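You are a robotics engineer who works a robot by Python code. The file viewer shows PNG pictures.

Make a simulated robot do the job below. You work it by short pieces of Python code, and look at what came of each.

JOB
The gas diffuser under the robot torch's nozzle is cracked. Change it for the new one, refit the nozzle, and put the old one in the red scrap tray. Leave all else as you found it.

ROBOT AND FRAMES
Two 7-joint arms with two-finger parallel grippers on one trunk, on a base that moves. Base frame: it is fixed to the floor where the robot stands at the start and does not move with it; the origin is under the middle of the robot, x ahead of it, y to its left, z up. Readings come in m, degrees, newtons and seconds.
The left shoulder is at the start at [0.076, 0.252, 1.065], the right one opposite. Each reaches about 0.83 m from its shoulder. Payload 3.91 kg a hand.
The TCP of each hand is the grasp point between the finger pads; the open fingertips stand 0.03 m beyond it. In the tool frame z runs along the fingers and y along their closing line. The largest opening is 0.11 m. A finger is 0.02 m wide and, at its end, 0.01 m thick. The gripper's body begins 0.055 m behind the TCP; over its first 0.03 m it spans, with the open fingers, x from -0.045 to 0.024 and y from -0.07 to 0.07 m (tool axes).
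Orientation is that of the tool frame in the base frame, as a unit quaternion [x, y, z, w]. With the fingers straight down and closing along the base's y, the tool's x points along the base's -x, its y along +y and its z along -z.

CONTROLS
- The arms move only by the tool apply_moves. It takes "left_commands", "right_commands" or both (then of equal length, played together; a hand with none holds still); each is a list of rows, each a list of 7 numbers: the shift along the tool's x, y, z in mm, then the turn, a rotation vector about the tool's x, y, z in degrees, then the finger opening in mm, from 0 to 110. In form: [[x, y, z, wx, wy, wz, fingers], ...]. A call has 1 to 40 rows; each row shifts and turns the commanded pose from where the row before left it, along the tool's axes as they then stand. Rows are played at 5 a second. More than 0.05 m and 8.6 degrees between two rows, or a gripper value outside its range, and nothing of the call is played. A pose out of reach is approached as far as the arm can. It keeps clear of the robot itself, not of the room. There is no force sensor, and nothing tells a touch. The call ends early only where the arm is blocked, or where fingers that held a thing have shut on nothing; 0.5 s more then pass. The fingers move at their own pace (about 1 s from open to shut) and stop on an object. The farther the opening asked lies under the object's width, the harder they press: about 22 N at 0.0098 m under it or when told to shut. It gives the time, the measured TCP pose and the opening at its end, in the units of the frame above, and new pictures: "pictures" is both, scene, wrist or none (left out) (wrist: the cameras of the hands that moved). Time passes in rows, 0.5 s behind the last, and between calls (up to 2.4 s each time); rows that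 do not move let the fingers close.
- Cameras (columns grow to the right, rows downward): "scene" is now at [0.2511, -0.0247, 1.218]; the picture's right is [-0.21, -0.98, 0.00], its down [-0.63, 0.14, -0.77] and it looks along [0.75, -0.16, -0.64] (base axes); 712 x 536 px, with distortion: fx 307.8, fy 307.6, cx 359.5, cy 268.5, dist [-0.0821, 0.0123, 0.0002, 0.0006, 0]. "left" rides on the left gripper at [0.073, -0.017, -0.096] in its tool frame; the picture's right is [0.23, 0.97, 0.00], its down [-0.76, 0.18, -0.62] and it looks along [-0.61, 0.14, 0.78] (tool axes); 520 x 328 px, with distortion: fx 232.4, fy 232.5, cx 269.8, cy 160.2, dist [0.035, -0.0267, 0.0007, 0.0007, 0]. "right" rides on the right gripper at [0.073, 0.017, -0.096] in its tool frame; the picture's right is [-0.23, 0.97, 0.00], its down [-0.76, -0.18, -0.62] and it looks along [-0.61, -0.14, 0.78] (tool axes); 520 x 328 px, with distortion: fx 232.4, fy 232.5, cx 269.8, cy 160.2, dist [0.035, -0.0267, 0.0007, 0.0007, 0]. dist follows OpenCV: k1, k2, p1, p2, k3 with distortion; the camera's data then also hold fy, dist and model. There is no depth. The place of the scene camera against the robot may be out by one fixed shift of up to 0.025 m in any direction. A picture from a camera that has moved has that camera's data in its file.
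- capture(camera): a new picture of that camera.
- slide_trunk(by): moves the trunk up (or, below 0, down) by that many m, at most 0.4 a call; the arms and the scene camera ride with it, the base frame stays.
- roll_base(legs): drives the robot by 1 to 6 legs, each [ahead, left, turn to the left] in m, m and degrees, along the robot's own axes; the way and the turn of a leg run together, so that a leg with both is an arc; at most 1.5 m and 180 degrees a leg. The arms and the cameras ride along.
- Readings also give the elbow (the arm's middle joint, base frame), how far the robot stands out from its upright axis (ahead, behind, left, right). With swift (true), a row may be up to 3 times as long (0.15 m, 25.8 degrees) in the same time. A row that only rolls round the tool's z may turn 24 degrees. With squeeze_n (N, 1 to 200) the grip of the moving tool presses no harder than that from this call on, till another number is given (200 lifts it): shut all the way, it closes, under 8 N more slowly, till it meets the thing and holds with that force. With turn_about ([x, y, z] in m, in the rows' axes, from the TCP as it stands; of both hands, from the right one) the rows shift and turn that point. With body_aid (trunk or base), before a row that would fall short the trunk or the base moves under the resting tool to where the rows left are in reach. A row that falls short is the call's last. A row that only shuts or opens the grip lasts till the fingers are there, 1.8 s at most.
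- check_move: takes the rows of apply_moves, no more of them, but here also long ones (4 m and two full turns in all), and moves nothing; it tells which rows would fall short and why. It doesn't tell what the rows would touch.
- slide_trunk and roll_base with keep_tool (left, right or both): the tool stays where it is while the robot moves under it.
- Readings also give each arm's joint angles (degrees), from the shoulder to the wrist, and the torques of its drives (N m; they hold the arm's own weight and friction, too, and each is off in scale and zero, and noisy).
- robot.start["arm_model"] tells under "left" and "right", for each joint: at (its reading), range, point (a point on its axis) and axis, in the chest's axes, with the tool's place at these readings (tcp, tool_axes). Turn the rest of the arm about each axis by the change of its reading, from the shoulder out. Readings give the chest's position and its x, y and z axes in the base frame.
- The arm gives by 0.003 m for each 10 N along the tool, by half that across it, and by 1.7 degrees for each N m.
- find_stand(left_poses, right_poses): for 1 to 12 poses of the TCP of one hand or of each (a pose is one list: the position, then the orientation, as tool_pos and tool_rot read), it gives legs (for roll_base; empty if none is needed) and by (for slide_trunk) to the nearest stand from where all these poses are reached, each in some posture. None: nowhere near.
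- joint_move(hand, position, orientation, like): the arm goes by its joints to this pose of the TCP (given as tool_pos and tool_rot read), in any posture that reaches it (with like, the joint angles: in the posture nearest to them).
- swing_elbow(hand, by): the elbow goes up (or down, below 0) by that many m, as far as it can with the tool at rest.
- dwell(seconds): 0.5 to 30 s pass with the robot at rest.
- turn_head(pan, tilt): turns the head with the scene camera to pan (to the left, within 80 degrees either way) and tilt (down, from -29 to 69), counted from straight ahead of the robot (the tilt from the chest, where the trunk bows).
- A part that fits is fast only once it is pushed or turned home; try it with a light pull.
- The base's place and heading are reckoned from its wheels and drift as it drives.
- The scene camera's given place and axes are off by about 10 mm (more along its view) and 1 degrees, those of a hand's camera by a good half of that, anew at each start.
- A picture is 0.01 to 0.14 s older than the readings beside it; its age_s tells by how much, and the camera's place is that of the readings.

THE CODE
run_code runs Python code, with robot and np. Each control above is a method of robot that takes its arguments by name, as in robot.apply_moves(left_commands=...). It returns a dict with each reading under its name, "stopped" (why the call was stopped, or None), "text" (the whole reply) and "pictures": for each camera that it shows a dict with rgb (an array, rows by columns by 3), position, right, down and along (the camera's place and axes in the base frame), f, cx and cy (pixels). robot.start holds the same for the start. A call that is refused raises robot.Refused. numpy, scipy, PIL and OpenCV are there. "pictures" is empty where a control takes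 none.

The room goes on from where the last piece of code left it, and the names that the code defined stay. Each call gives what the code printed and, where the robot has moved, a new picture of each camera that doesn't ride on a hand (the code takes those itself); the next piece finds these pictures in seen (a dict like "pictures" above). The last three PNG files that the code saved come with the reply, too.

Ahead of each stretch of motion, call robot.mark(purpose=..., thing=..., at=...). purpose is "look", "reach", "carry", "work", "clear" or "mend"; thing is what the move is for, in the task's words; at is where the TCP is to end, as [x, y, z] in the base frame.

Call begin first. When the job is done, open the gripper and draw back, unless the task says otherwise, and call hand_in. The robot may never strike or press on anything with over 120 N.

Request:
begin()

```text
The code runs in /workdir/runs/start0.
time: 0.0
left_tool_pos: [0.4209, 0.0961, 1.0223]
left_tool_rot: [0.0, 1.0, 0.0, 0.001]
left_grip_width: 0.11
left_joint angles: [121.4, 25.8, -62.5, 112.7, 100.7, -115.2, 89.3]
left_joint torques: [20.74, -0.13, 8.7, -0.66, 0.08, 0.03, 0.02]
left_elbow: [0.3901, 0.3739, 1.0768]
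right_tool_pos: [0.4457, -0.3091, 1.0262]
right_tool_rot: [-0.001, 1.0, 0.0, 0.0]
right_grip_width: 0.1103
right_joint angles: [5.5, 131.0, 35.9, 112.9, 124.3, -78.6, 41.4]
right_joint torques: [11.31, 4.92, 9.3, -3.67, -0.04, -0.09, 0.0]
right_elbow: [0.2043, -0.4922, 1.2602]
trunk travel left (down, up): [-0.328, 0.186]
robot x, y, heading: [0.0023, 0.0009, 0.1]
stands out: [0.499, 0.311, 0.444, 0.573]
chest position: [0.0595, 0.0003, 1.0754]
chest axes: [[0.8475, 0.0, -0.5309], [0.0, 1.0, 0.0], [0.5309, 0.0, 0.8475]]
head pan, tilt: [-12.3, 39.8]
at 0 s; pictures: scene
```

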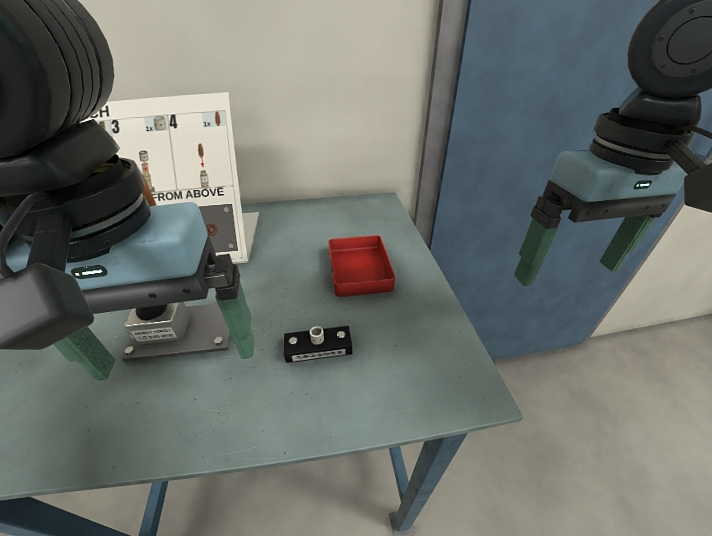

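```python
from PIL import Image
import cv2
print(robot.start.keys())
print(robot.start['arm_model'])
for c in ['left','right','scene']:
    r=robot.capture(camera=c)
    p=r['pictures'][c]
    print({k:v for k,v in p.items() if k!='rgb'})
    Image.fromarray(p['rgb']).resize((p['rgb'].shape[1]*2,p['rgb'].shape[0]*2),Image.LANCZOS).save(c+'.png')
print(r['text'])
```

```text
dict_keys(['stopped', 'text', 'time', 'left_tool_pos', 'left_tool_rot', 'left_grip_width', 'left_joint angles', 'left_joint torques', 'left_elbow', 'right_tool_pos', 'right_tool_rot', 'right_grip_width', 'right_joint angles', 'right_joint torques', 'right_elbow', 'trunk travel left (down, up)', 'robot x, y, heading', 'stands out', 'chest position', 'chest axes', 'head pan, tilt', 'pictures', 'arm_model'])
{'left': {'at': [121.44, 25.77, -62.51, 112.73, 100.72, -115.17, 89.27], 'range': [[-66.0, 170.0], [-23.0, 147.0], [-147.0, 147.0], [2.0, 144.0], [-164.0, 164.0], [-115.0, 115.0], [-172.0, 172.0]], 'point': [[0.02, 0.182, 0.0], [0.02, 0.252, 0.0], [0.0967, 0.2954, 0.0469], [0.2784, 0.3727, 0.1742], [0.2795, 0.2865, 0.2302], [0.2345, 0.0975, 0.3069], [0.2636, 0.0975, 0.2603]], 'axis': [[0.0, -1.0, 0.0], [-0.5216, 0.0, 0.8532], [-0.7684, -0.4347, -0.4697], [0.6339, -0.4157, -0.6522], [0.2154, 0.9048, -0.3673], [-0.8478, -0.0134, -0.5302], [-0.5302, 0.0004, 0.8478]], 'slides': [False, False, False, False, False, False, False], 'tcp': [0.3352, 0.0975, 0.1458], 'tool_axes': [[-0.8478, -0.0006, -0.5302], [-0.0003, 1.0, -0.0007], [0.5302, -0.0004, -0.8478]]}, 'right': {'at': [5.46, 130.95, 35.89, 112.91, 124.29, -78.56, 41.37], 'range': [[-66.0, 170.0], [-23.0, 147.0], [-147.0, 147.0], [2.0, 144.0], [-164.0, 164.0], [-115.0, 115.0], [-172.0, 172.0]], 'point': [[0.02, -0.182, 0.0], [0.02, -0.252, 0.0], [0.0138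, -0.3274, 0.0651], [0.0222, -0.4918, 0.2327], [0.101, -0.4445, 0.2787], [0.2531, -0.3092, 0.3253], [0.2824, -0.3092, 0.2787]], 'axis': [[0.0, -1.0, 0.0], [-0.9955, 0.0, -0.0952], [-0.0624, -0.7552, 0.6525], [-0.6418, 0.531, 0.5533], [0.7284, 0.6479, 0.223], [0.5599, -0.7504, 0.3513], [0.5315, 0.0001, -0.847]], 'slides': [False, False, False, False, False, False, False], 'tcp': [0.3541, -0.3092, 0.1643], 'tool_axes': [[-0.847, -0.0001, -0.5315], [-0.0002, 1.0, 0.0], [0.5315, 0.0001, -0.847]]}}
{'position': array([0.3484, 0.0795, 1.118 ]), 'right': array([-2.296e-01,  9.733e-01, -5.000e-04]), 'down': array([0.7615, 0.18  , 0.6226]), 'along': array([ 0.606 ,  0.1426, -0.7826]), 'f': 232.4, 'cx': 269.8, 'cy': 160.2, 'fy': 232.5, 'dist': array([ 0.035 , -0.0267,  0.0007,  0.0007,  0.    ]), 'model': 'radial', 'age_s': 0.019}
{'position': array([ 0.3748, -0.293 ,  1.1234]), 'right': array([0.2268, 0.974 , 0.0013]), 'down': array([ 0.7602, -0.1779,  0.6249]), 'along': array([ 0.6088, -0.1407, -0.7808]), 'f': 232.4, 'cx': 269.8, 'cy': 160.2, 'fy': 232.5, 'dist': array([ 0.035 , -0.0267,  0.0007,  0.0007,  0.    ]), 'model': 'radial', 'age_s': 0.033}
{'position': array([ 0.2511, -0.0247,  1.218 ]), 'right': array([-0.2134, -0.977 ,  0.    ]), 'down': array([-0.6255,  0.1367, -0.7681]), 'along': array([ 0.7504, -0.1639, -0.6403]), 'f': 307.8, 'cx': 359.5, 'cy': 268.5, 'fy': 307.6, 'dist': array([-0.0821,  0.0123,  0.0002,  0.0006,  0.    ]), 'model': 'radial', 'age_s': 0.02}
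taken
at 0 s; pictures: left.png, right.png, scene.png
```

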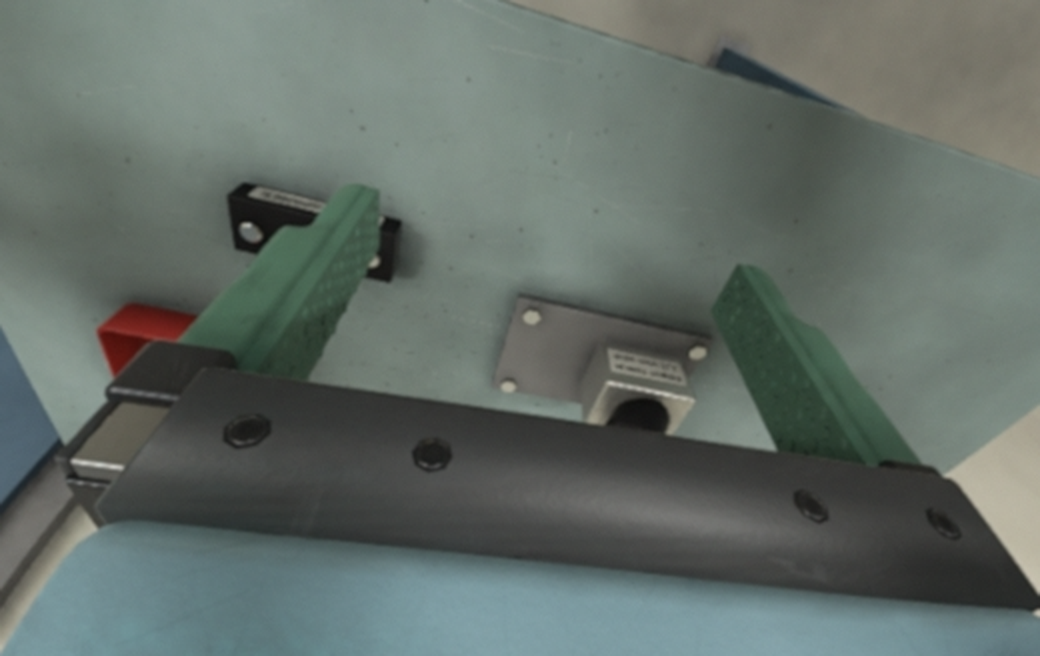

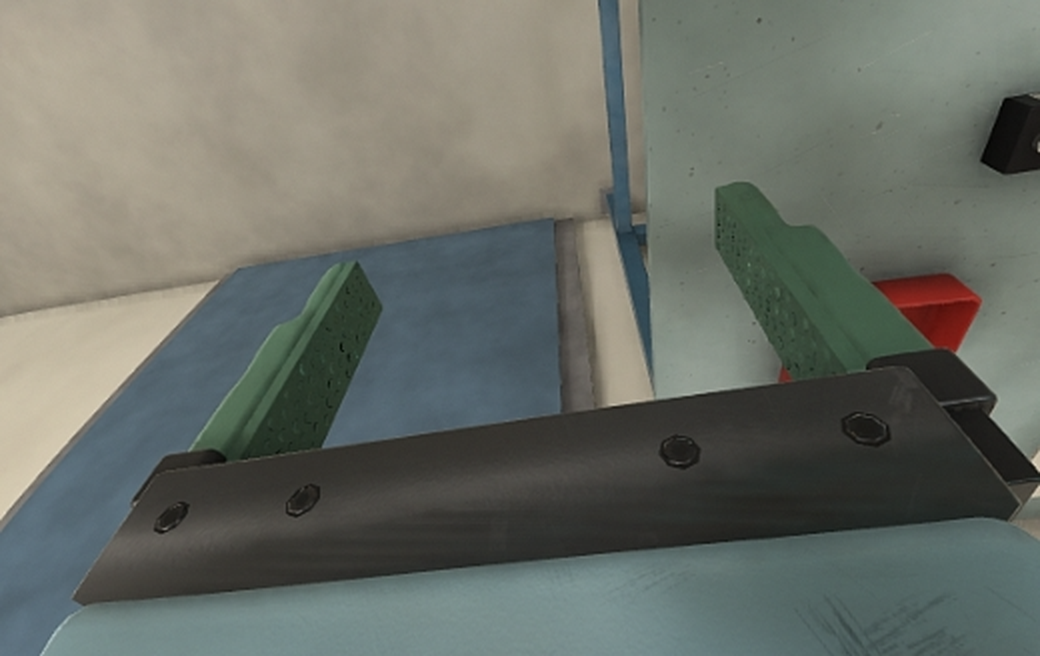

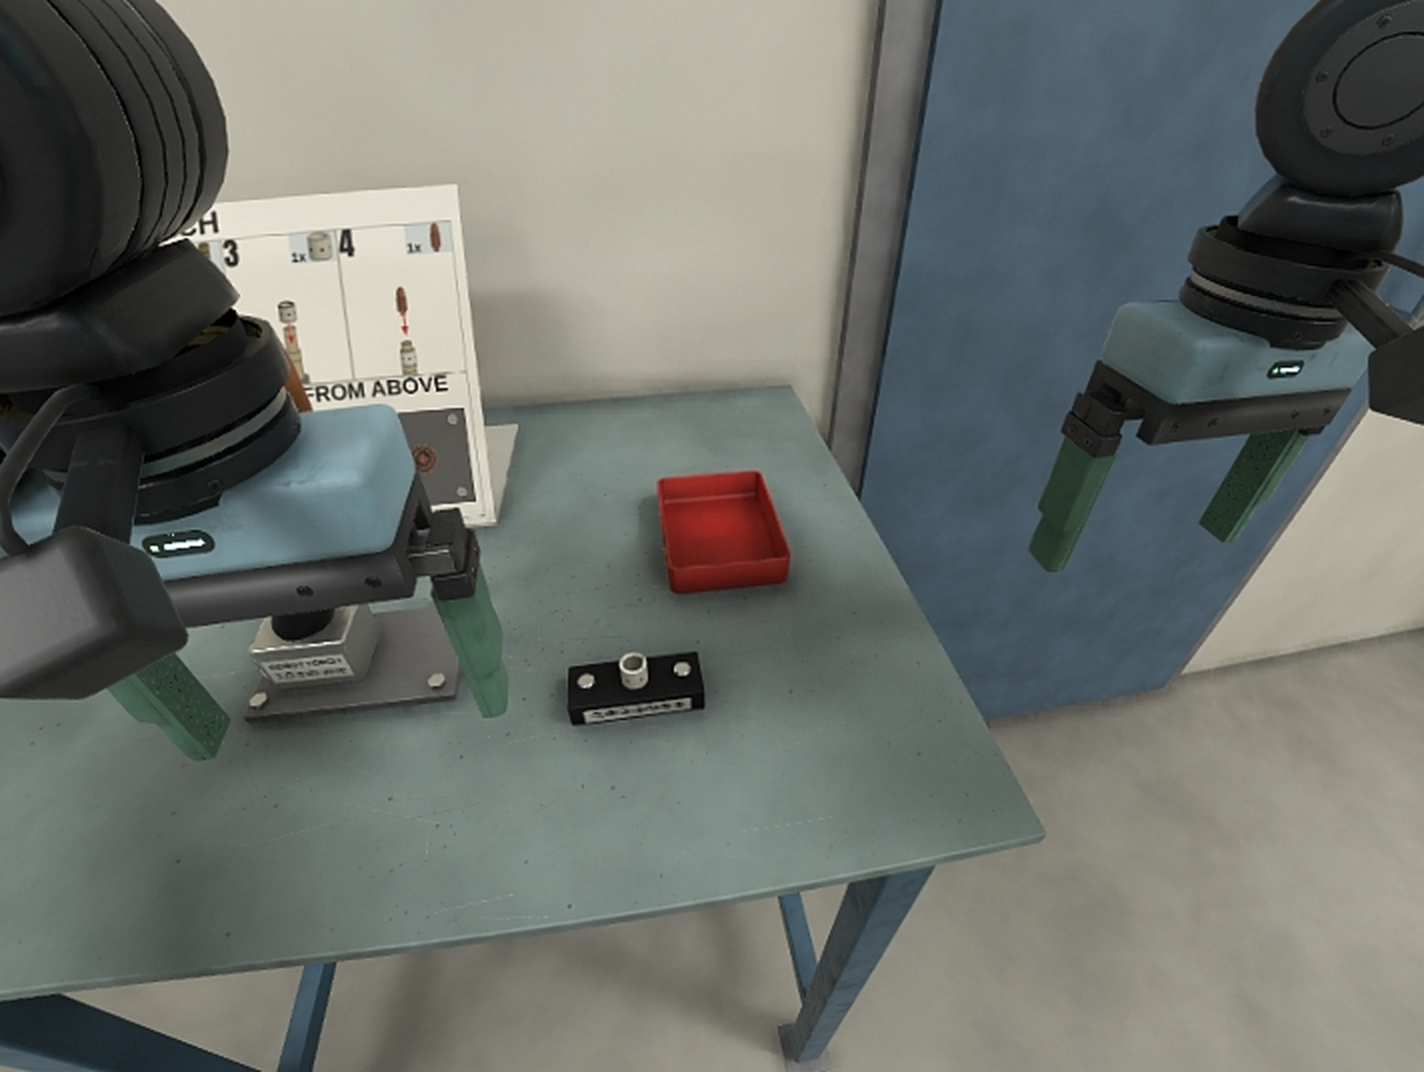

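```python
from scipy.spatial.transform import Rotation as Rot, Slerp
def ray(p,u,v):
    K=np.array([[p['f'],0,p['cx']],[0,p.get('fy',p['f']),p['cy']],[0,0,1]])
    x,y=cv2.undistortPointsIter(np.array([[[u,v]]],float),K,np.array(p['dist'],float),None,None,(3,50,1e-9))[0,0]
    d=x*np.array(p['right'])+y*np.array(p['down'])+np.array(p['along'])
    return np.array(p['position']),d/np.linalg.norm(d)
def proj(p,X):
    X=np.atleast_2d(X)-np.array(p['position'])
    c=np.stack([X@p['right'],X@p['down'],X@p['along']],1)
    K=np.array([[p['f'],0,p['cx']],[0,p.get('fy',p['f']),p['cy']],[0,0,1]])
    return cv2.projectPoints(c,np.zeros(3),np.zeros(3),K,np.array(p['dist'],float))[0][:,0]
def tri(*rs):
    A=sum(np.eye(3)-np.outer(d,d) for o,d in rs); b=sum((np.eye(3)-np.outer(d,d))@o for o,d in rs)
    X=np.linalg.solve(A,b)
    return X.round(4),[round(float(np.linalg.norm(np.cross(X-o,d))),4) for o,d in rs]
def onz(p,u,v,z):
    o,d=ray(p,u,v); return (o+d*(z-o[2])/d[2]).round(4)
def crop(p,x0,y0,x1,y1,s,name):
    im=Image.fromarray(p['rgb']).crop((x0,y0,x1,y1)).resize(((x1-x0)*s,(y1-y0)*s),Image.BICUBIC); im.save(name); return im
S0=robot.capture(camera='scene')['pictures']['scene']; L0=robot.capture(camera='left')['pictures']['left']; R0=robot.capture(camera='right')['pictures']['right']
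h=lambda a:(a-0.5)/2
for a,b in [((437,681),(531,316)),((258,700),(697,352)),((682,668),(250,232)),((586,681),(374,261))]:
    print(tri(ray(S0,h(a[0]),h(a[1])),ray(L0,h(b[0]),h(b[1]))))
crop(S0,90,80,270,280,6,'a.png');crop(S0,270,300,370,380,10,'b.png')
```

```text
(array([0.5521, 0.1187, 0.8581]), [0.0044, 0.0044])
(array([0.5205, 0.2161, 0.9038]), [0.0051, 0.0051])
(array([ 0.5157, -0.0558,  0.8748]), [0.0036, 0.0036])
(array([0.5263, 0.0113, 0.8644]), [0.0038, 0.0038])
at 0 s; pictures: a.png, b.png
```

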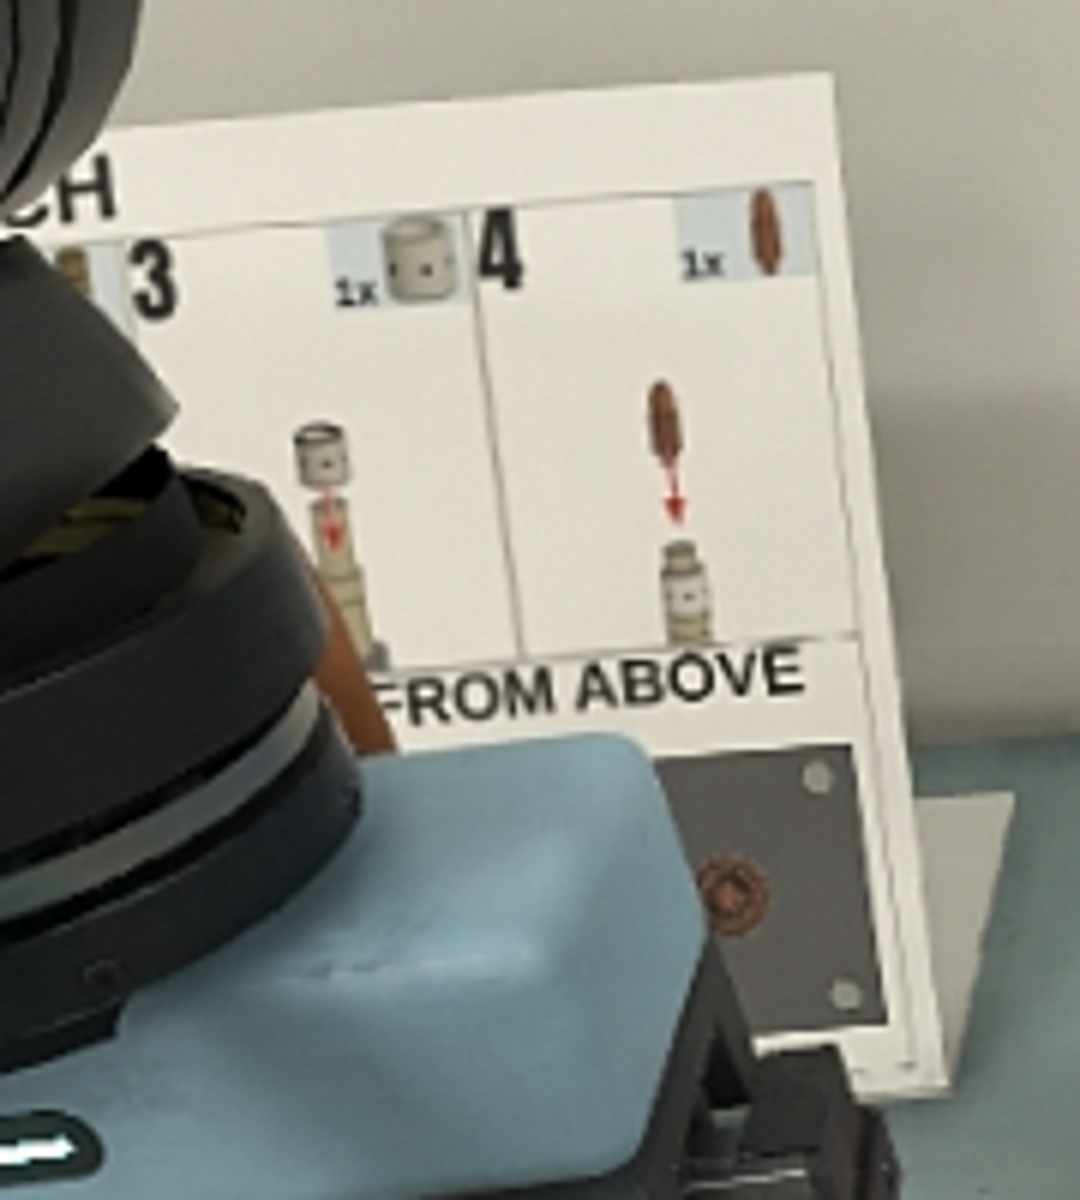

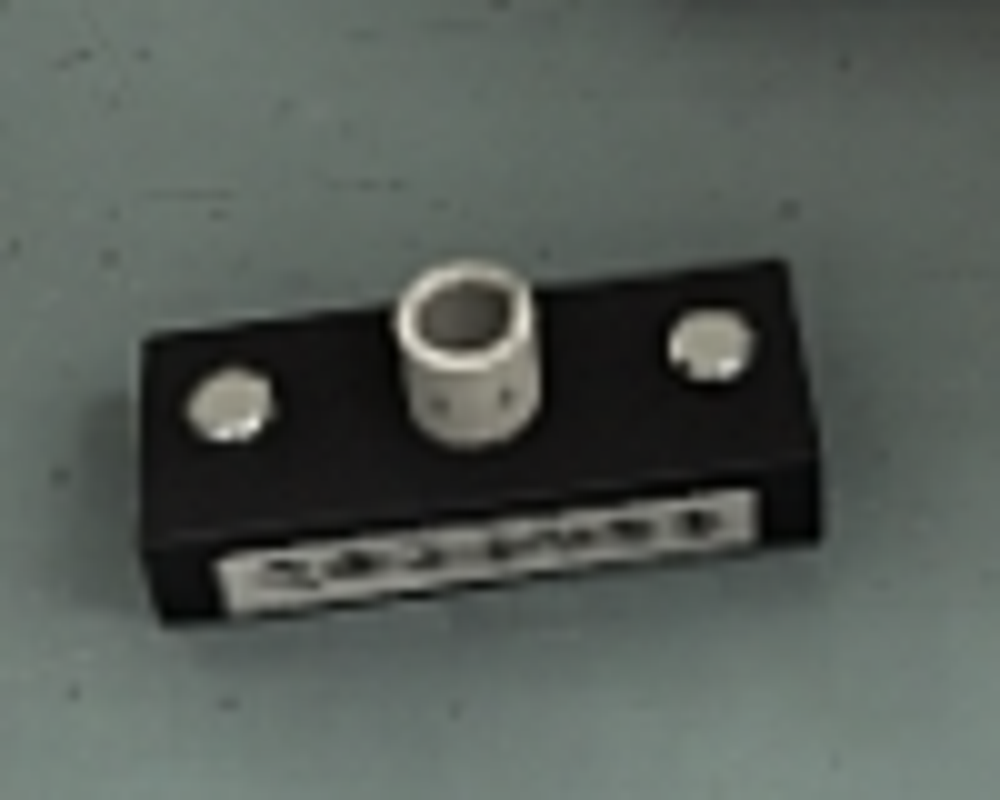

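```python
state={'r':robot.start}
def pose(hand):
    r=state['r']; return np.array(r[hand+'_tool_pos']),Rot.from_quat(r[hand+'_tool_rot'])
cmd={h_:pose(h_) for h_ in ['left','right']}
grip={'left':110,'right':110}
def rows_from(p0,Q0,pts):
    rows=[];p,Q=p0,Q0
    for (p1,Q1,g) in pts:
        rows.append(list(Q.inv().apply(p1-p)*1000)+list(np.degrees((Q.inv()*Q1).as_rotvec()))+[float(g)])
        p,Q=p1,Q1
    return [[float(x) for x in r] for r in rows]
def line(p0,Q0,g0,p1,Q1,g1,step=0.03,astep=6,n=None,ease=True):
    p0=np.array(p0,float);p1=np.array(p1,float)
    a=np.degrees((Q0.inv()*Q1).magnitude())
    k=1.35 if ease else 1
    if n is None: n=max(1,int(np.ceil(k*max(np.linalg.norm(p1-p0)/step,a/astep))))
    rv=(Q0.inv()*Q1).as_rotvec();out=[]
    for i in range(1,n+1):
        t=i/n
        if ease: t=0.4*t+0.6*(0.5-0.5*np.cos(np.pi*t))
        out.append((p0+(p1-p0)*t,Q0*Rot.from_rotvec(rv*t),g0+(g1-g0)*t))
    return out
def show(r,hands=('left','right')):
    print('t',r['time'],'stopped',r['stopped'])
    for h_ in hands: print(h_,r[h_+'_tool_pos'],r[h_+'_tool_rot'],r[h_+'_grip_width'],'\n  q',r[h_+'_joint angles'],'\n  tau',r[h_+'_joint torques'],'elbow',r[h_+'_elbow'])
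p0,Q0=cmd['left']
pts=line(p0,Q0,110,[0.38,0.38,1.06],Q0,110,step=0.04)
rows=rows_from(p0,Q0,pts)
print(robot.check_move(left_commands=rows)['text'])
```

```text
every row is in reach
at 0 s; pictures: scene
```

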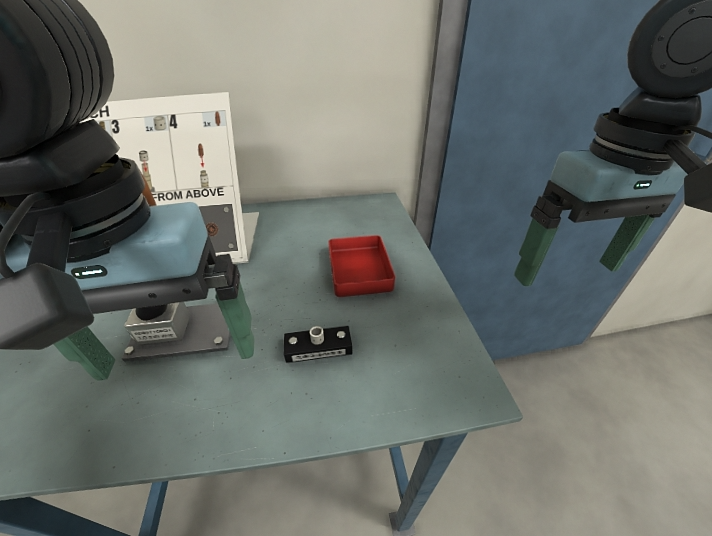

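```python
def go(hand,pts,pictures='wrist',**kw):
    p0,Q0=cmd[hand]
    rows=rows_from(p0,Q0,pts)
    r=robot.apply_moves(**{hand+'_commands':rows},pictures=pictures,**kw)
    state['r']=r; cmd[hand]=(np.array(pts[-1][0]),pts[-1][1]); grip[hand]=pts[-1][2]
    p,Q=pose(hand)
    show(r,(hand,)); print('  err mm',((p-cmd[hand][0])*1000).round(1),'deg',np.degrees((Q*cmd[hand][1].inv()).as_rotvec()).round(2))
    if r['stopped']: print(r['text'])
    return r
robot.mark(purpose='look',thing='robot torch',at=[0.41,0.31,1.06])
r=go('left',line(p0,Q0,110,[0.41,0.31,1.06],Q0,110,step=0.04))
L1=r['pictures']['left']
r=robot.turn_head(pan=20,tilt=30); state['r']=r
print(r['text'])
S1=r['pictures']['scene']
crop(S1,0,0,712,536,2,'a.png');crop(L1,0,0,520,328,2,'b.png')
```

```text
t 2.1 stopped None
left [0.4112, 0.3137, 1.0578] [0.0, 1.0, -0.001, 0.0] 0.11 
  q [139.9, 63.9, -77.0, 117.1, 111.5, -111.5, 58.3] 
  tau [15.59, -4.29, 8.03, -1.91, 0.03, -0.19, 0.05] elbow [0.2405, 0.5363, 1.1257]
  err mm [ 1.2  3.7 -2.2] deg [-0.11  0.11 -0.  ]
time: 3.5
left_tool_pos: [0.4112, 0.3135, 1.0578]
left_tool_rot: [0.0, 1.0, 0.0, 0.001]
left_grip_width: 0.11
left_joint angles: [140.0, 63.9, -77.1, 117.1, 111.5, -111.5, 58.4]
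left_joint torques: [14.82, -3.74, 8.2, -2.27, 0.08, -0.06, 0.0]
left_elbow: [0.2405, 0.5363, 1.1257]
right_tool_pos: [0.4457, -0.309, 1.0262]
right_tool_rot: [-0.001, 1.0, 0.0, 0.0]
right_grip_width: 0.1103
right_joint angles: [5.7, 131.1, 35.6, 112.9, 124.5, -78.4, 41.2]
right_joint torques: [11.68, 4.56, 9.28, -3.58, -0.08, -0.07, -0.02]
right_elbow: [0.2026, -0.4902, 1.2606]
trunk travel left (down, up): [-0.328, 0.186]
robot x, y, heading: [0.0023, 0.0009, 0.1]
stands out: [0.499, 0.311, 0.609, 0.572]
chest position: [0.0595, 0.0003, 1.0754]
chest axes: [[0.8475, 0.0, -0.5309], [0.0, 1.0, 0.0], [0.5309, 0.0, 0.8475]]
head pan, tilt: [19.9, 30.0]
at 4 s; pictures: scene, a.png, b.png
```

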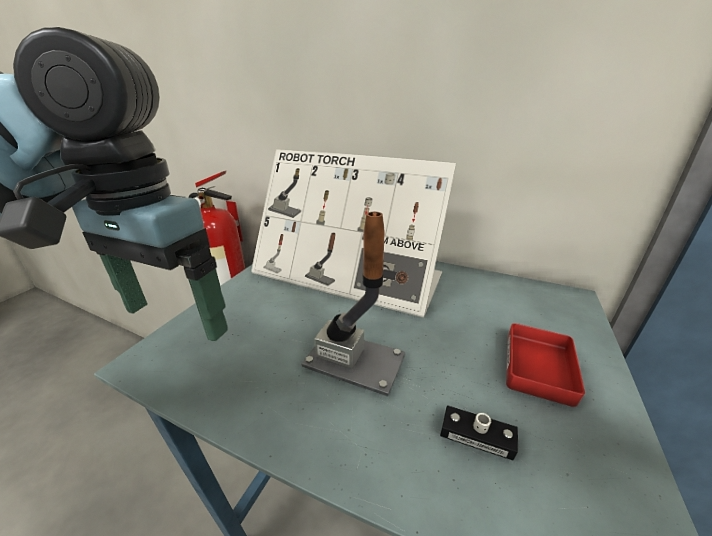

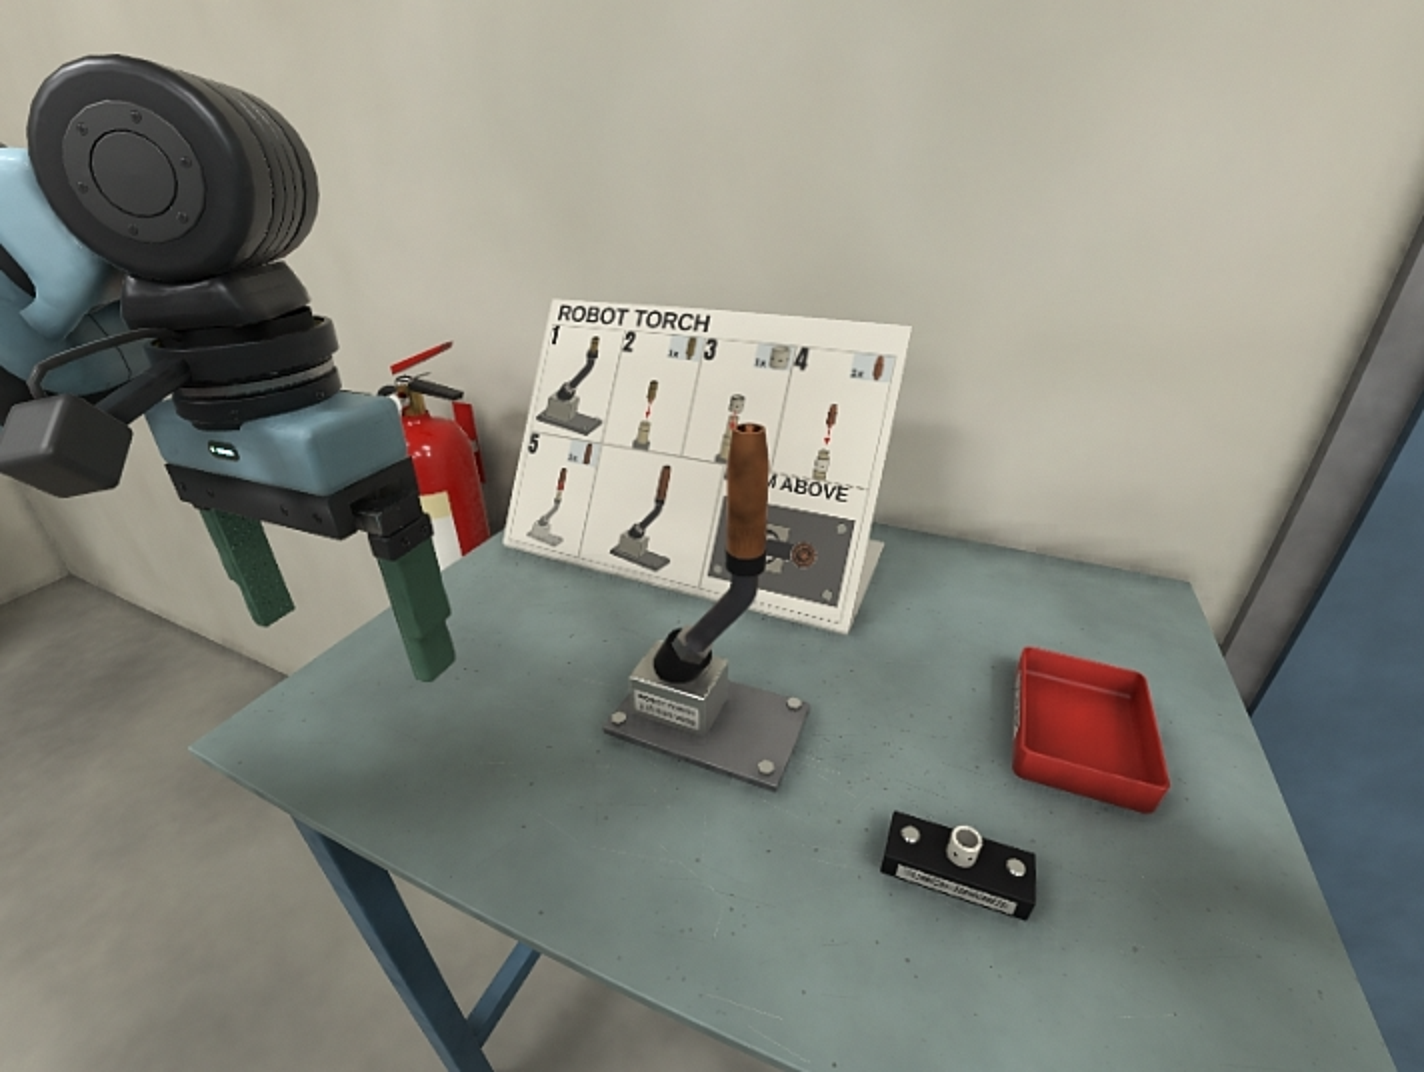

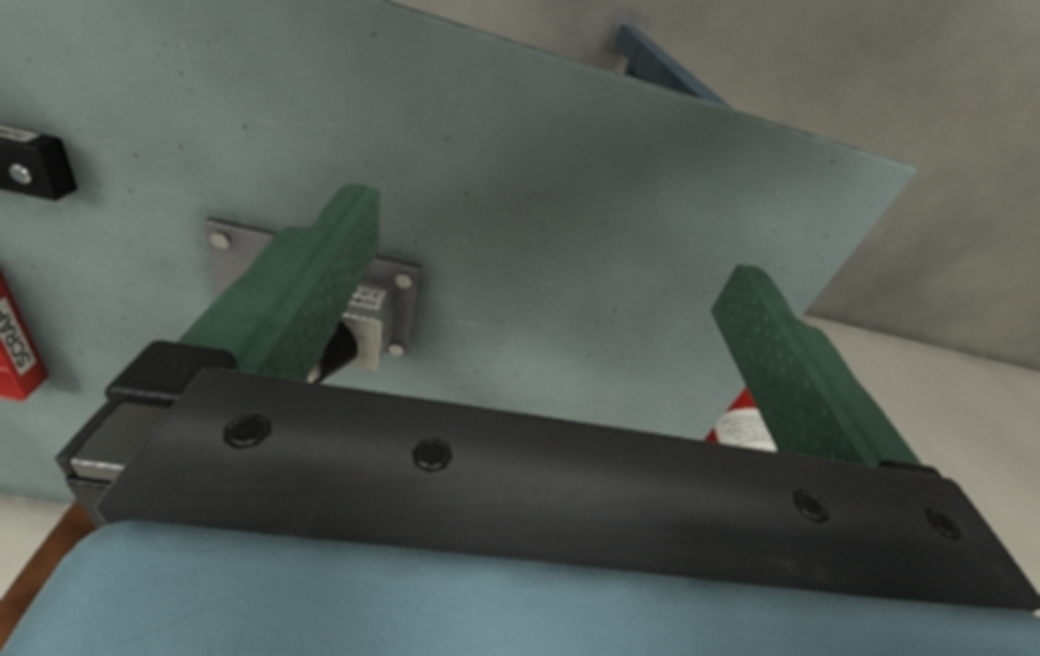

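```python
def avgcap(c,n=6):
    ps=[robot.capture(camera=c)['pictures'][c] for _ in range(n)]
    p=dict(ps[-1]); p['rgbf']=np.mean([q['rgb'].astype(float) for q in ps],0); p['rgb']=p['rgbf'].round().astype(np.uint8)
    return p
S1=avgcap('scene'); L1=avgcap('left')
print({k:v for k,v in S1.items() if not k.startswith('rgb')})
crop(S1,245,140,465,325,6,'a.png');crop(S1,295,200,420,400,6,'b.png')
for a,b in [((220,240),(531,316)),((403,281),(697,352)),((20,173),(374,261))]:
    print(tri(ray(L1,h(a[0]),h(a[1])),ray(L0,h(b[0]),h(b[1]))))
for a,b in [((220,240),(766,767)),((403,281),(618,718)),((20,173),(910,834)),((915,170),(190,748))]:
    print(tri(ray(L1,h(a[0]),h(a[1])),ray(S1,h(b[0]),h(b[1]))))
print(state['r']['time'])
```

```text
{'position': array([0.2555, 0.0427, 1.2388]), 'right': array([ 0.3407, -0.9402,  0.    ]), 'down': array([-0.4694, -0.1701, -0.8665]), 'along': array([ 0.8146,  0.2952, -0.4993]), 'f': 307.8, 'cx': 359.5, 'cy': 268.5, 'fy': 307.6, 'dist': array([-0.0821,  0.0123,  0.0002,  0.0006,  0.    ]), 'model': 'radial', 'age_s': 0.016}
(array([0.5401, 0.118 , 0.8686]), [0.0011, 0.0011])
(array([0.5443, 0.2413, 0.8698]), [0.0015, 0.0015])
(array([0.5082, 0.0181, 0.885 ]), [0.0004, 0.0004])
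(array([0.5483, 0.1142, 0.8669]), [0.0046, 0.0046])
(array([0.5543, 0.2394, 0.8665]), [0.0046, 0.0046])
(array([0.517 , 0.0095, 0.88  ]), [0.0044, 0.0044])
(array([0.3956, 0.5366, 0.8755]), [0.006, 0.006])
3.5
at 4 s; pictures: a.png, b.png
```

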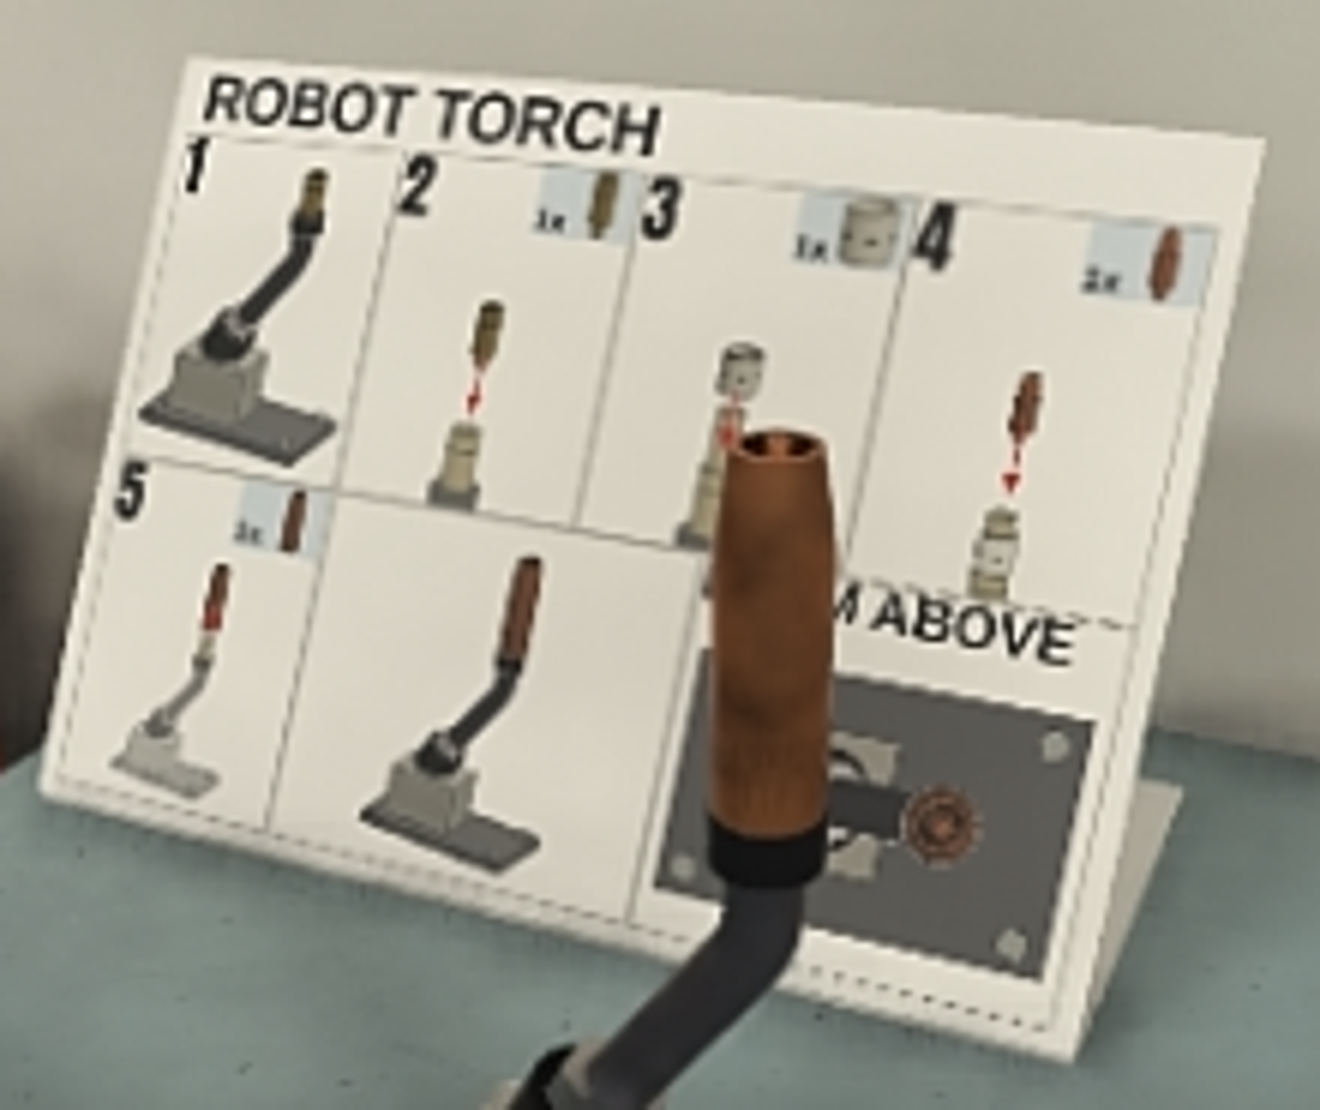

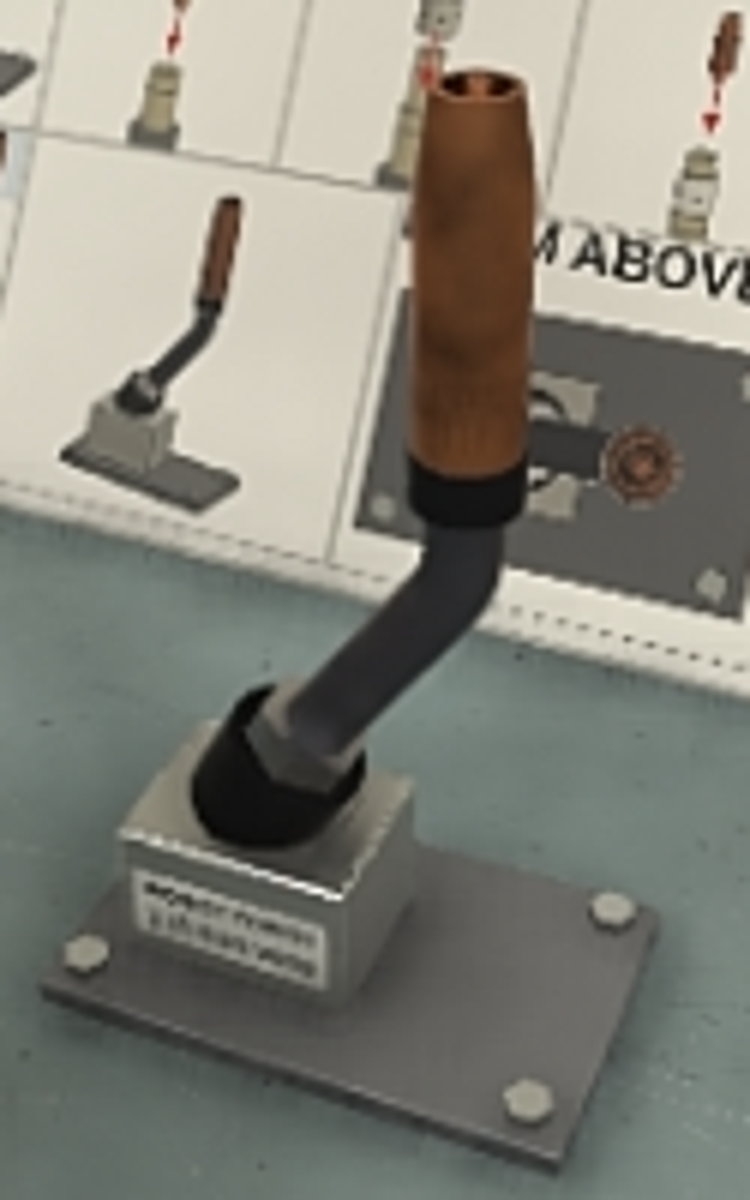

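```python
for nm,(u,v) in dict(NR=(528,1100),NL=(87,952),FR=(612,908)).items():
    print(nm,onz(S1,295+(u-2.5)/6,200+(v-2.5)/6,0.868))
def onx(p,u,v,x):
    o,d=ray(p,u,v); return (o+d*(x-o[0])/d[0]).round(4)
for nm,(u,v) in dict(top=(477,85),bl=(408,455),br=(528,455)).items():
    print(nm,onx(S1,295+(u-2.5)/6,200+(v-2.5)/6,0.588))
print('new',onz(S1,482.5,418,0.902),onz(S1,h(910),h(834),0.885),onz(S1,h(1016),h(866),0.885))
for u,v in [(1025,648),(1145,675),(1168,790),(1017,750)]: print('tray',onz(S1,h(u),h(v),0.885))
def down(yaw): return Rot.from_euler('z',yaw,degrees=True)*Rot.from_quat([0,1,0,0])
def P(p,Q): return [float(x) for x in list(p)+list(Q.as_quat())]
for yl,yr in [(0,0),(-45,45),(-90,90)]:
    r=robot.find_stand(left_poses=[P([0.58,0.145,1.08],down(yl)),P([0.58,0.145,1.22],down(yl))],right_poses=[P([0.58,0.145,1.08],down(yr)),P([0.58,0.145,1.19],down(yr)),P([0.51,-0.02,0.91],down(yr)),P([0.65,-0.11,0.92],down(yr))])
    print(yl,yr,r['text'])
```

```text
NR [0.5537 0.1146 0.868 ]
NL [0.5602 0.2396 0.868 ]
FR [0.6244 0.1111 0.868 ]
top [0.588  0.1448 1.1135]
bl [0.588  0.1588 1.0252]
br [0.588  0.1312 1.0309]
new [ 0.5149 -0.0215  0.902 ] [0.5187 0.0093 0.885 ] [ 0.5165 -0.0552  0.885 ]
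tray [ 0.7398 -0.0718  0.885 ]
tray [ 0.7351 -0.1705  0.885 ]
tray [ 0.6083 -0.1607  0.885 ]
tray [ 0.6136 -0.0592  0.885 ]
0 0 legs: [[0.15, 0.15, 0.0]]
by: 0.1
-45 45 legs: [[0.15, 0.15, 0.0]]
by: 0.1
-90 90 legs: [[0.15, 0.15, 0.0]]
by: 0.1
at 4 s; pictures: scene
```

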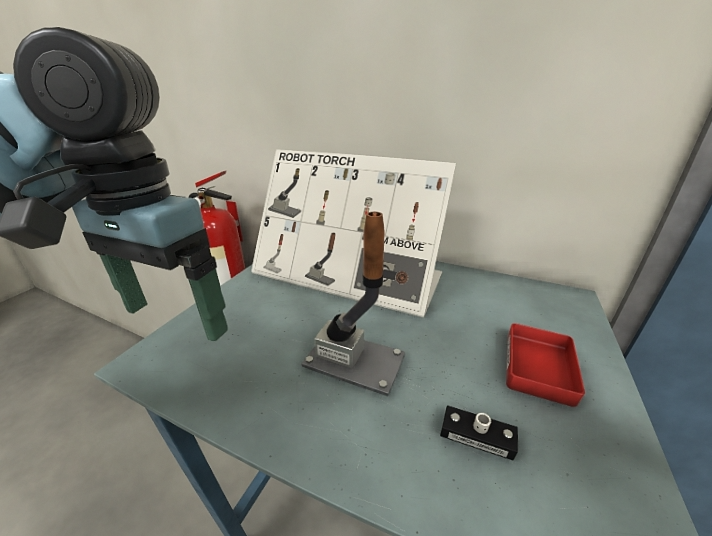

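```python
from scipy.optimize import least_squares
AM=robot.start['arm_model']
def fk_chest(hand,q):
    m=AM[hand];R=np.eye(3);t=np.zeros(3);pts=[];axs=[]
    for i in range(7):
        a=np.array(m['axis'][i]);a=a/np.linalg.norm(a);p=np.array(m['point'][i])
        pts.append(R@p+t);axs.append(R@a)
        Ri=Rot.from_rotvec(a*np.radians(q[i]-m['at'][i])).as_matrix()
        t=R@(p-Ri@p)+t;R=R@Ri
    return R@np.array(m['tcp'])+t,R@np.array(m['tool_axes']).T,np.array(pts),np.array(axs)
def chest(r=None):
    r=r or state['r']; return np.array(r['chest position']),np.array(r['chest axes']).T
def fk(hand,q,ch=None):
    c,C=ch or chest();p,R,pts,axs=fk_chest(hand,q)
    return c+C@p,C@R,c+pts@C.T,axs@C.T
for h_ in ['left','right']:
    p,R,pts,_=fk(h_,state['r'][h_+'_joint angles']);print(p.round(4),pts.round(3), np.linalg.norm(pts[3]-pts[1]),np.linalg.norm(pts[5]-pts[3]))
def ik_best(hand,p,Q,ch,q0=None,n=4):
    rg=np.array(AM[hand]['range']);best=None
    rng=np.random.default_rng(0)
    for k in range(n):
        s=np.clip(np.array(q0 if q0 is not None else state['r'][hand+'_joint angles'])+(rng.normal(0,25,7) if k else 0),rg[:,0]+1,rg[:,1]-1)
        def f(q):
            pp,R,_,_=fk(hand,q,ch);m=np.minimum(q-rg[:,0],rg[:,1]-q)
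            return np.r_[(pp-p)*1000,np.degrees((Rot.from_matrix(R)*Q.inv()).as_rotvec())*3,0.5*np.exp(-m/12)]
        o=least_squares(f,s,bounds=(rg[:,0],rg[:,1]),max_nfev=60)
        if best is None or o.cost<best.cost: best=o
    q=best.x;return q.round(0),round(float(np.linalg.norm(best.fun[:6])),1),round(float(np.minimum(q-rg[:,0],rg[:,1]-q).min()),0)
for z in [1.08,1.15,1.2]:
    print('L',z,robot.find_stand(left_poses=[P([0.58,0.145,z],down(0))])['text'].replace('\n',' '))
    print('R',z,robot.find_stand(right_poses=[P([0.58,0.145,z],down(45))])['text'].replace('\n',' '))
c,C=chest()
for d in [(0,0,0.18),(0,0.12,0.18),(0.08,0.12,0.18)]:
    ch=(c+np.array(d),C);print(d)
    for hand,p,y in [('left',[0.58,0.145,1.08],-45),('left',[0.58,0.145,1.2],-45),('right',[0.58,0.145,1.08],45),('right',[0.58,0.145,1.17],45),('right',[0.51,-0.02,0.91],45),('right',[0.67,-0.11,0.92],45)]:
        print('  ',hand,p,ik_best(hand,np.array(p),down(y),ch,n=1))
```

```text
[0.4106 0.3133 1.0574] [[0.076 0.182 1.065]
 [0.076 0.252 1.065]
 [0.118 0.342 1.078]
 [0.239 0.538 1.124]
 [0.308 0.479 1.171]
 [0.411 0.313 1.247]
 [0.411 0.313 1.192]] 0.334197237008179 0.3086687478327175
[ 0.4467 -0.3089  1.027 ] [[ 0.076 -0.182  1.065]
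 [ 0.076 -0.252  1.065]
 [ 0.106 -0.327  1.124]
 [ 0.201 -0.491  1.262]
 [ 0.293 -0.444  1.259]
 [ 0.447 -0.309  1.217]
 [ 0.447 -0.309  1.162]] 0.3341619756793757 0.30860854635162255
L 1.08 legs: [[0.075, 0.0, 0.0]] by: 0.0
R 1.08 legs: [[0.075, 0.075, 0.0], [0.0, 0.0, 15.0]] by: 0.0
L 1.15 legs: [[0.075, -0.075, 0.0]] by: 0.0
R 1.15 legs: [[0.15, 0.15, 0.0]] by: 0.0
L 1.2 legs: [[0.075, 0.0, 0.0]] by: 0.1
R 1.2 legs: [[0.15, 0.15, 0.0]] by: 0.1
(0, 0, 0.18)
   left [0.58, 0.145, 1.08] (array([129.,  28., -96.,  84.,  96., -88.,  11.]), 0.0, 27.0)
   left [0.58, 0.145, 1.2] (array([143.,  25., -99.,  78., 109., -95.,   7.]), 0.0, 20.0)
   right [0.58, 0.145, 1.08] (array([-61., 147.,  90., 108.,  82., -48.,  32.]), 199.8, 0.0)
   right [0.58, 0.145, 1.17] (array([-50., 147.,  90., 108.,  93., -49.,  31.]), 200.9, 0.0)
   right [0.51, -0.02, 0.91] (array([-66., 147.,  76., 106.,  76., -56.,  31.]), 82.1, 0.0)
   right [0.67, -0.11, 0.92] (array([-66., 147.,  80.,  82.,  83., -55.,   6.]), 87.9, 0.0)
(0, 0.12, 0.18)
   left [0.58, 0.145, 1.08] (array([129.,  10., -96.,  72.,  98., -87.,  17.]), 0.0, 28.0)
   left [0.58, 0.145, 1.2] (array([141.,   8., -95.,  65., 108., -96.,  13.]), 0.0, 19.0)
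   right [0.58, 0.145, 1.08] (array([-57., 147.,  90., 103.,  88., -63.,  26.]), 117.6, 0.0)
   right [0.58, 0.145, 1.17] (array([-47., 147.,  90., 102.,  98., -66.,  25.]), 120.5, 0.0)
   right [0.51, -0.02, 0.91] (array([-66., 147.,  76.,  99.,  80., -71.,  23.]), 7.1, 0.0)
   right [0.67, -0.11, 0.92] (array([-66., 147.,  80.,  69.,  88., -66.,  -8.]), 36.6, 0.0)
(0.08, 0.12, 0.18)
   left [0.58, 0.145, 1.08] (array([132.,  16., -98.,  94.,  99., -85.,  32.]), 0.0, 30.0)
   left [0.58, 0.145, 1.2] (array([146.,  15., -96.,  88., 113., -91.,  27.]), 0.0, 24.0)
   right [0.58, 0.145, 1.08] (array([-57., 147.,  90., 112.,  89., -67.,  35.]), 97.2, 0.0)
   right [0.58, 0.145, 1.17] (array([-44., 147.,  90., 111., 101., -69.,  33.]), 99.7, 0.0)
   right [0.51, -0.02, 0.91] (array([-59., 146.,  65., 114.,  78., -67.,  38.]), 0.0, 1.0)
   right [0.67, -0.11, 0.92] (array([-59., 147.,  68.,  79.,  93., -67.,   0.]), 0.0, 0.0)
at 4 s; pictures: scene
```

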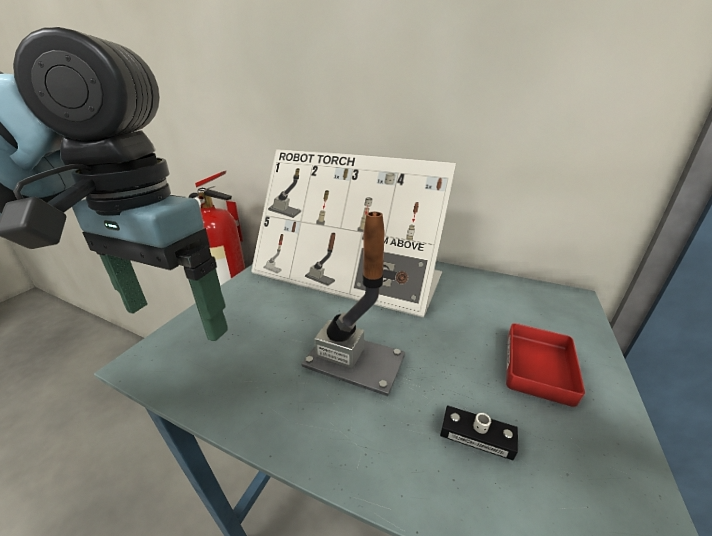

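```python
robot.mark(purpose='reach',thing='nozzle',at=[0.41,0.31,1.21])
r=robot.slide_trunk(by=0.15); state['r']=r; print(r['text'])
S2=avgcap('scene');L2=avgcap('left');R2=avgcap('right')
print({k:v for k,v in S2.items() if not k.startswith('rgb')})
crop(L2,0,0,520,328,2,'a.png');crop(R2,0,0,520,328,2,'b.png')
```

```text
time: 5.9
left_tool_pos: [0.4113, 0.3122, 1.207]
left_tool_rot: [0.001, 1.0, -0.001, 0.0]
left_grip_width: 0.11
left_joint angles: [112.7, 58.1, -67.7, 109.1, 104.0, -115.2, 54.9]
left_joint torques: [18.07, -0.9, 8.7, -0.49, 0.16, -0.15, 0.06]
left_elbow: [0.2271, 0.5205, 1.2587]
right_tool_pos: [0.4495, -0.3083, 1.1753]
right_tool_rot: [0.0, 1.0, 0.0, -0.002]
right_grip_width: 0.1103
right_joint angles: [-16.1, 137.7, 33.7, 103.7, 127.3, -74.7, 35.3]
right_joint torques: [13.18, 3.5, 8.9, -3.35, 0.07, -0.22, 0.01]
right_elbow: [0.1878, -0.461, 1.4289]
trunk travel left (down, up): [-0.478, 0.036]
robot x, y, heading: [0.0024, 0.0009, 0.1]
stands out: [0.5, 0.28, 0.595, 0.545]
chest position: [0.0133, 0.0001, 1.2302]
chest axes: [[0.9629, 0.0, -0.2699], [0.0, 1.0, 0.0], [0.2699, 0.0, 0.9629]]
head pan, tilt: [19.9, 30.0]
{'position': array([0.1765, 0.0427, 1.4101]), 'right': array([ 3.408e-01, -9.401e-01, -2.000e-04]), 'down': array([-0.4702, -0.1702, -0.866 ]), 'along': array([ 0.8141,  0.2952, -0.5001]), 'f': 307.8, 'cx': 359.5, 'cy': 268.5, 'fy': 307.6, 'dist': array([-0.0821,  0.0123,  0.0002,  0.0006,  0.    ]), 'model': 'radial', 'age_s': 0.048}
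at 6 s; pictures: scene, a.png, b.png
```

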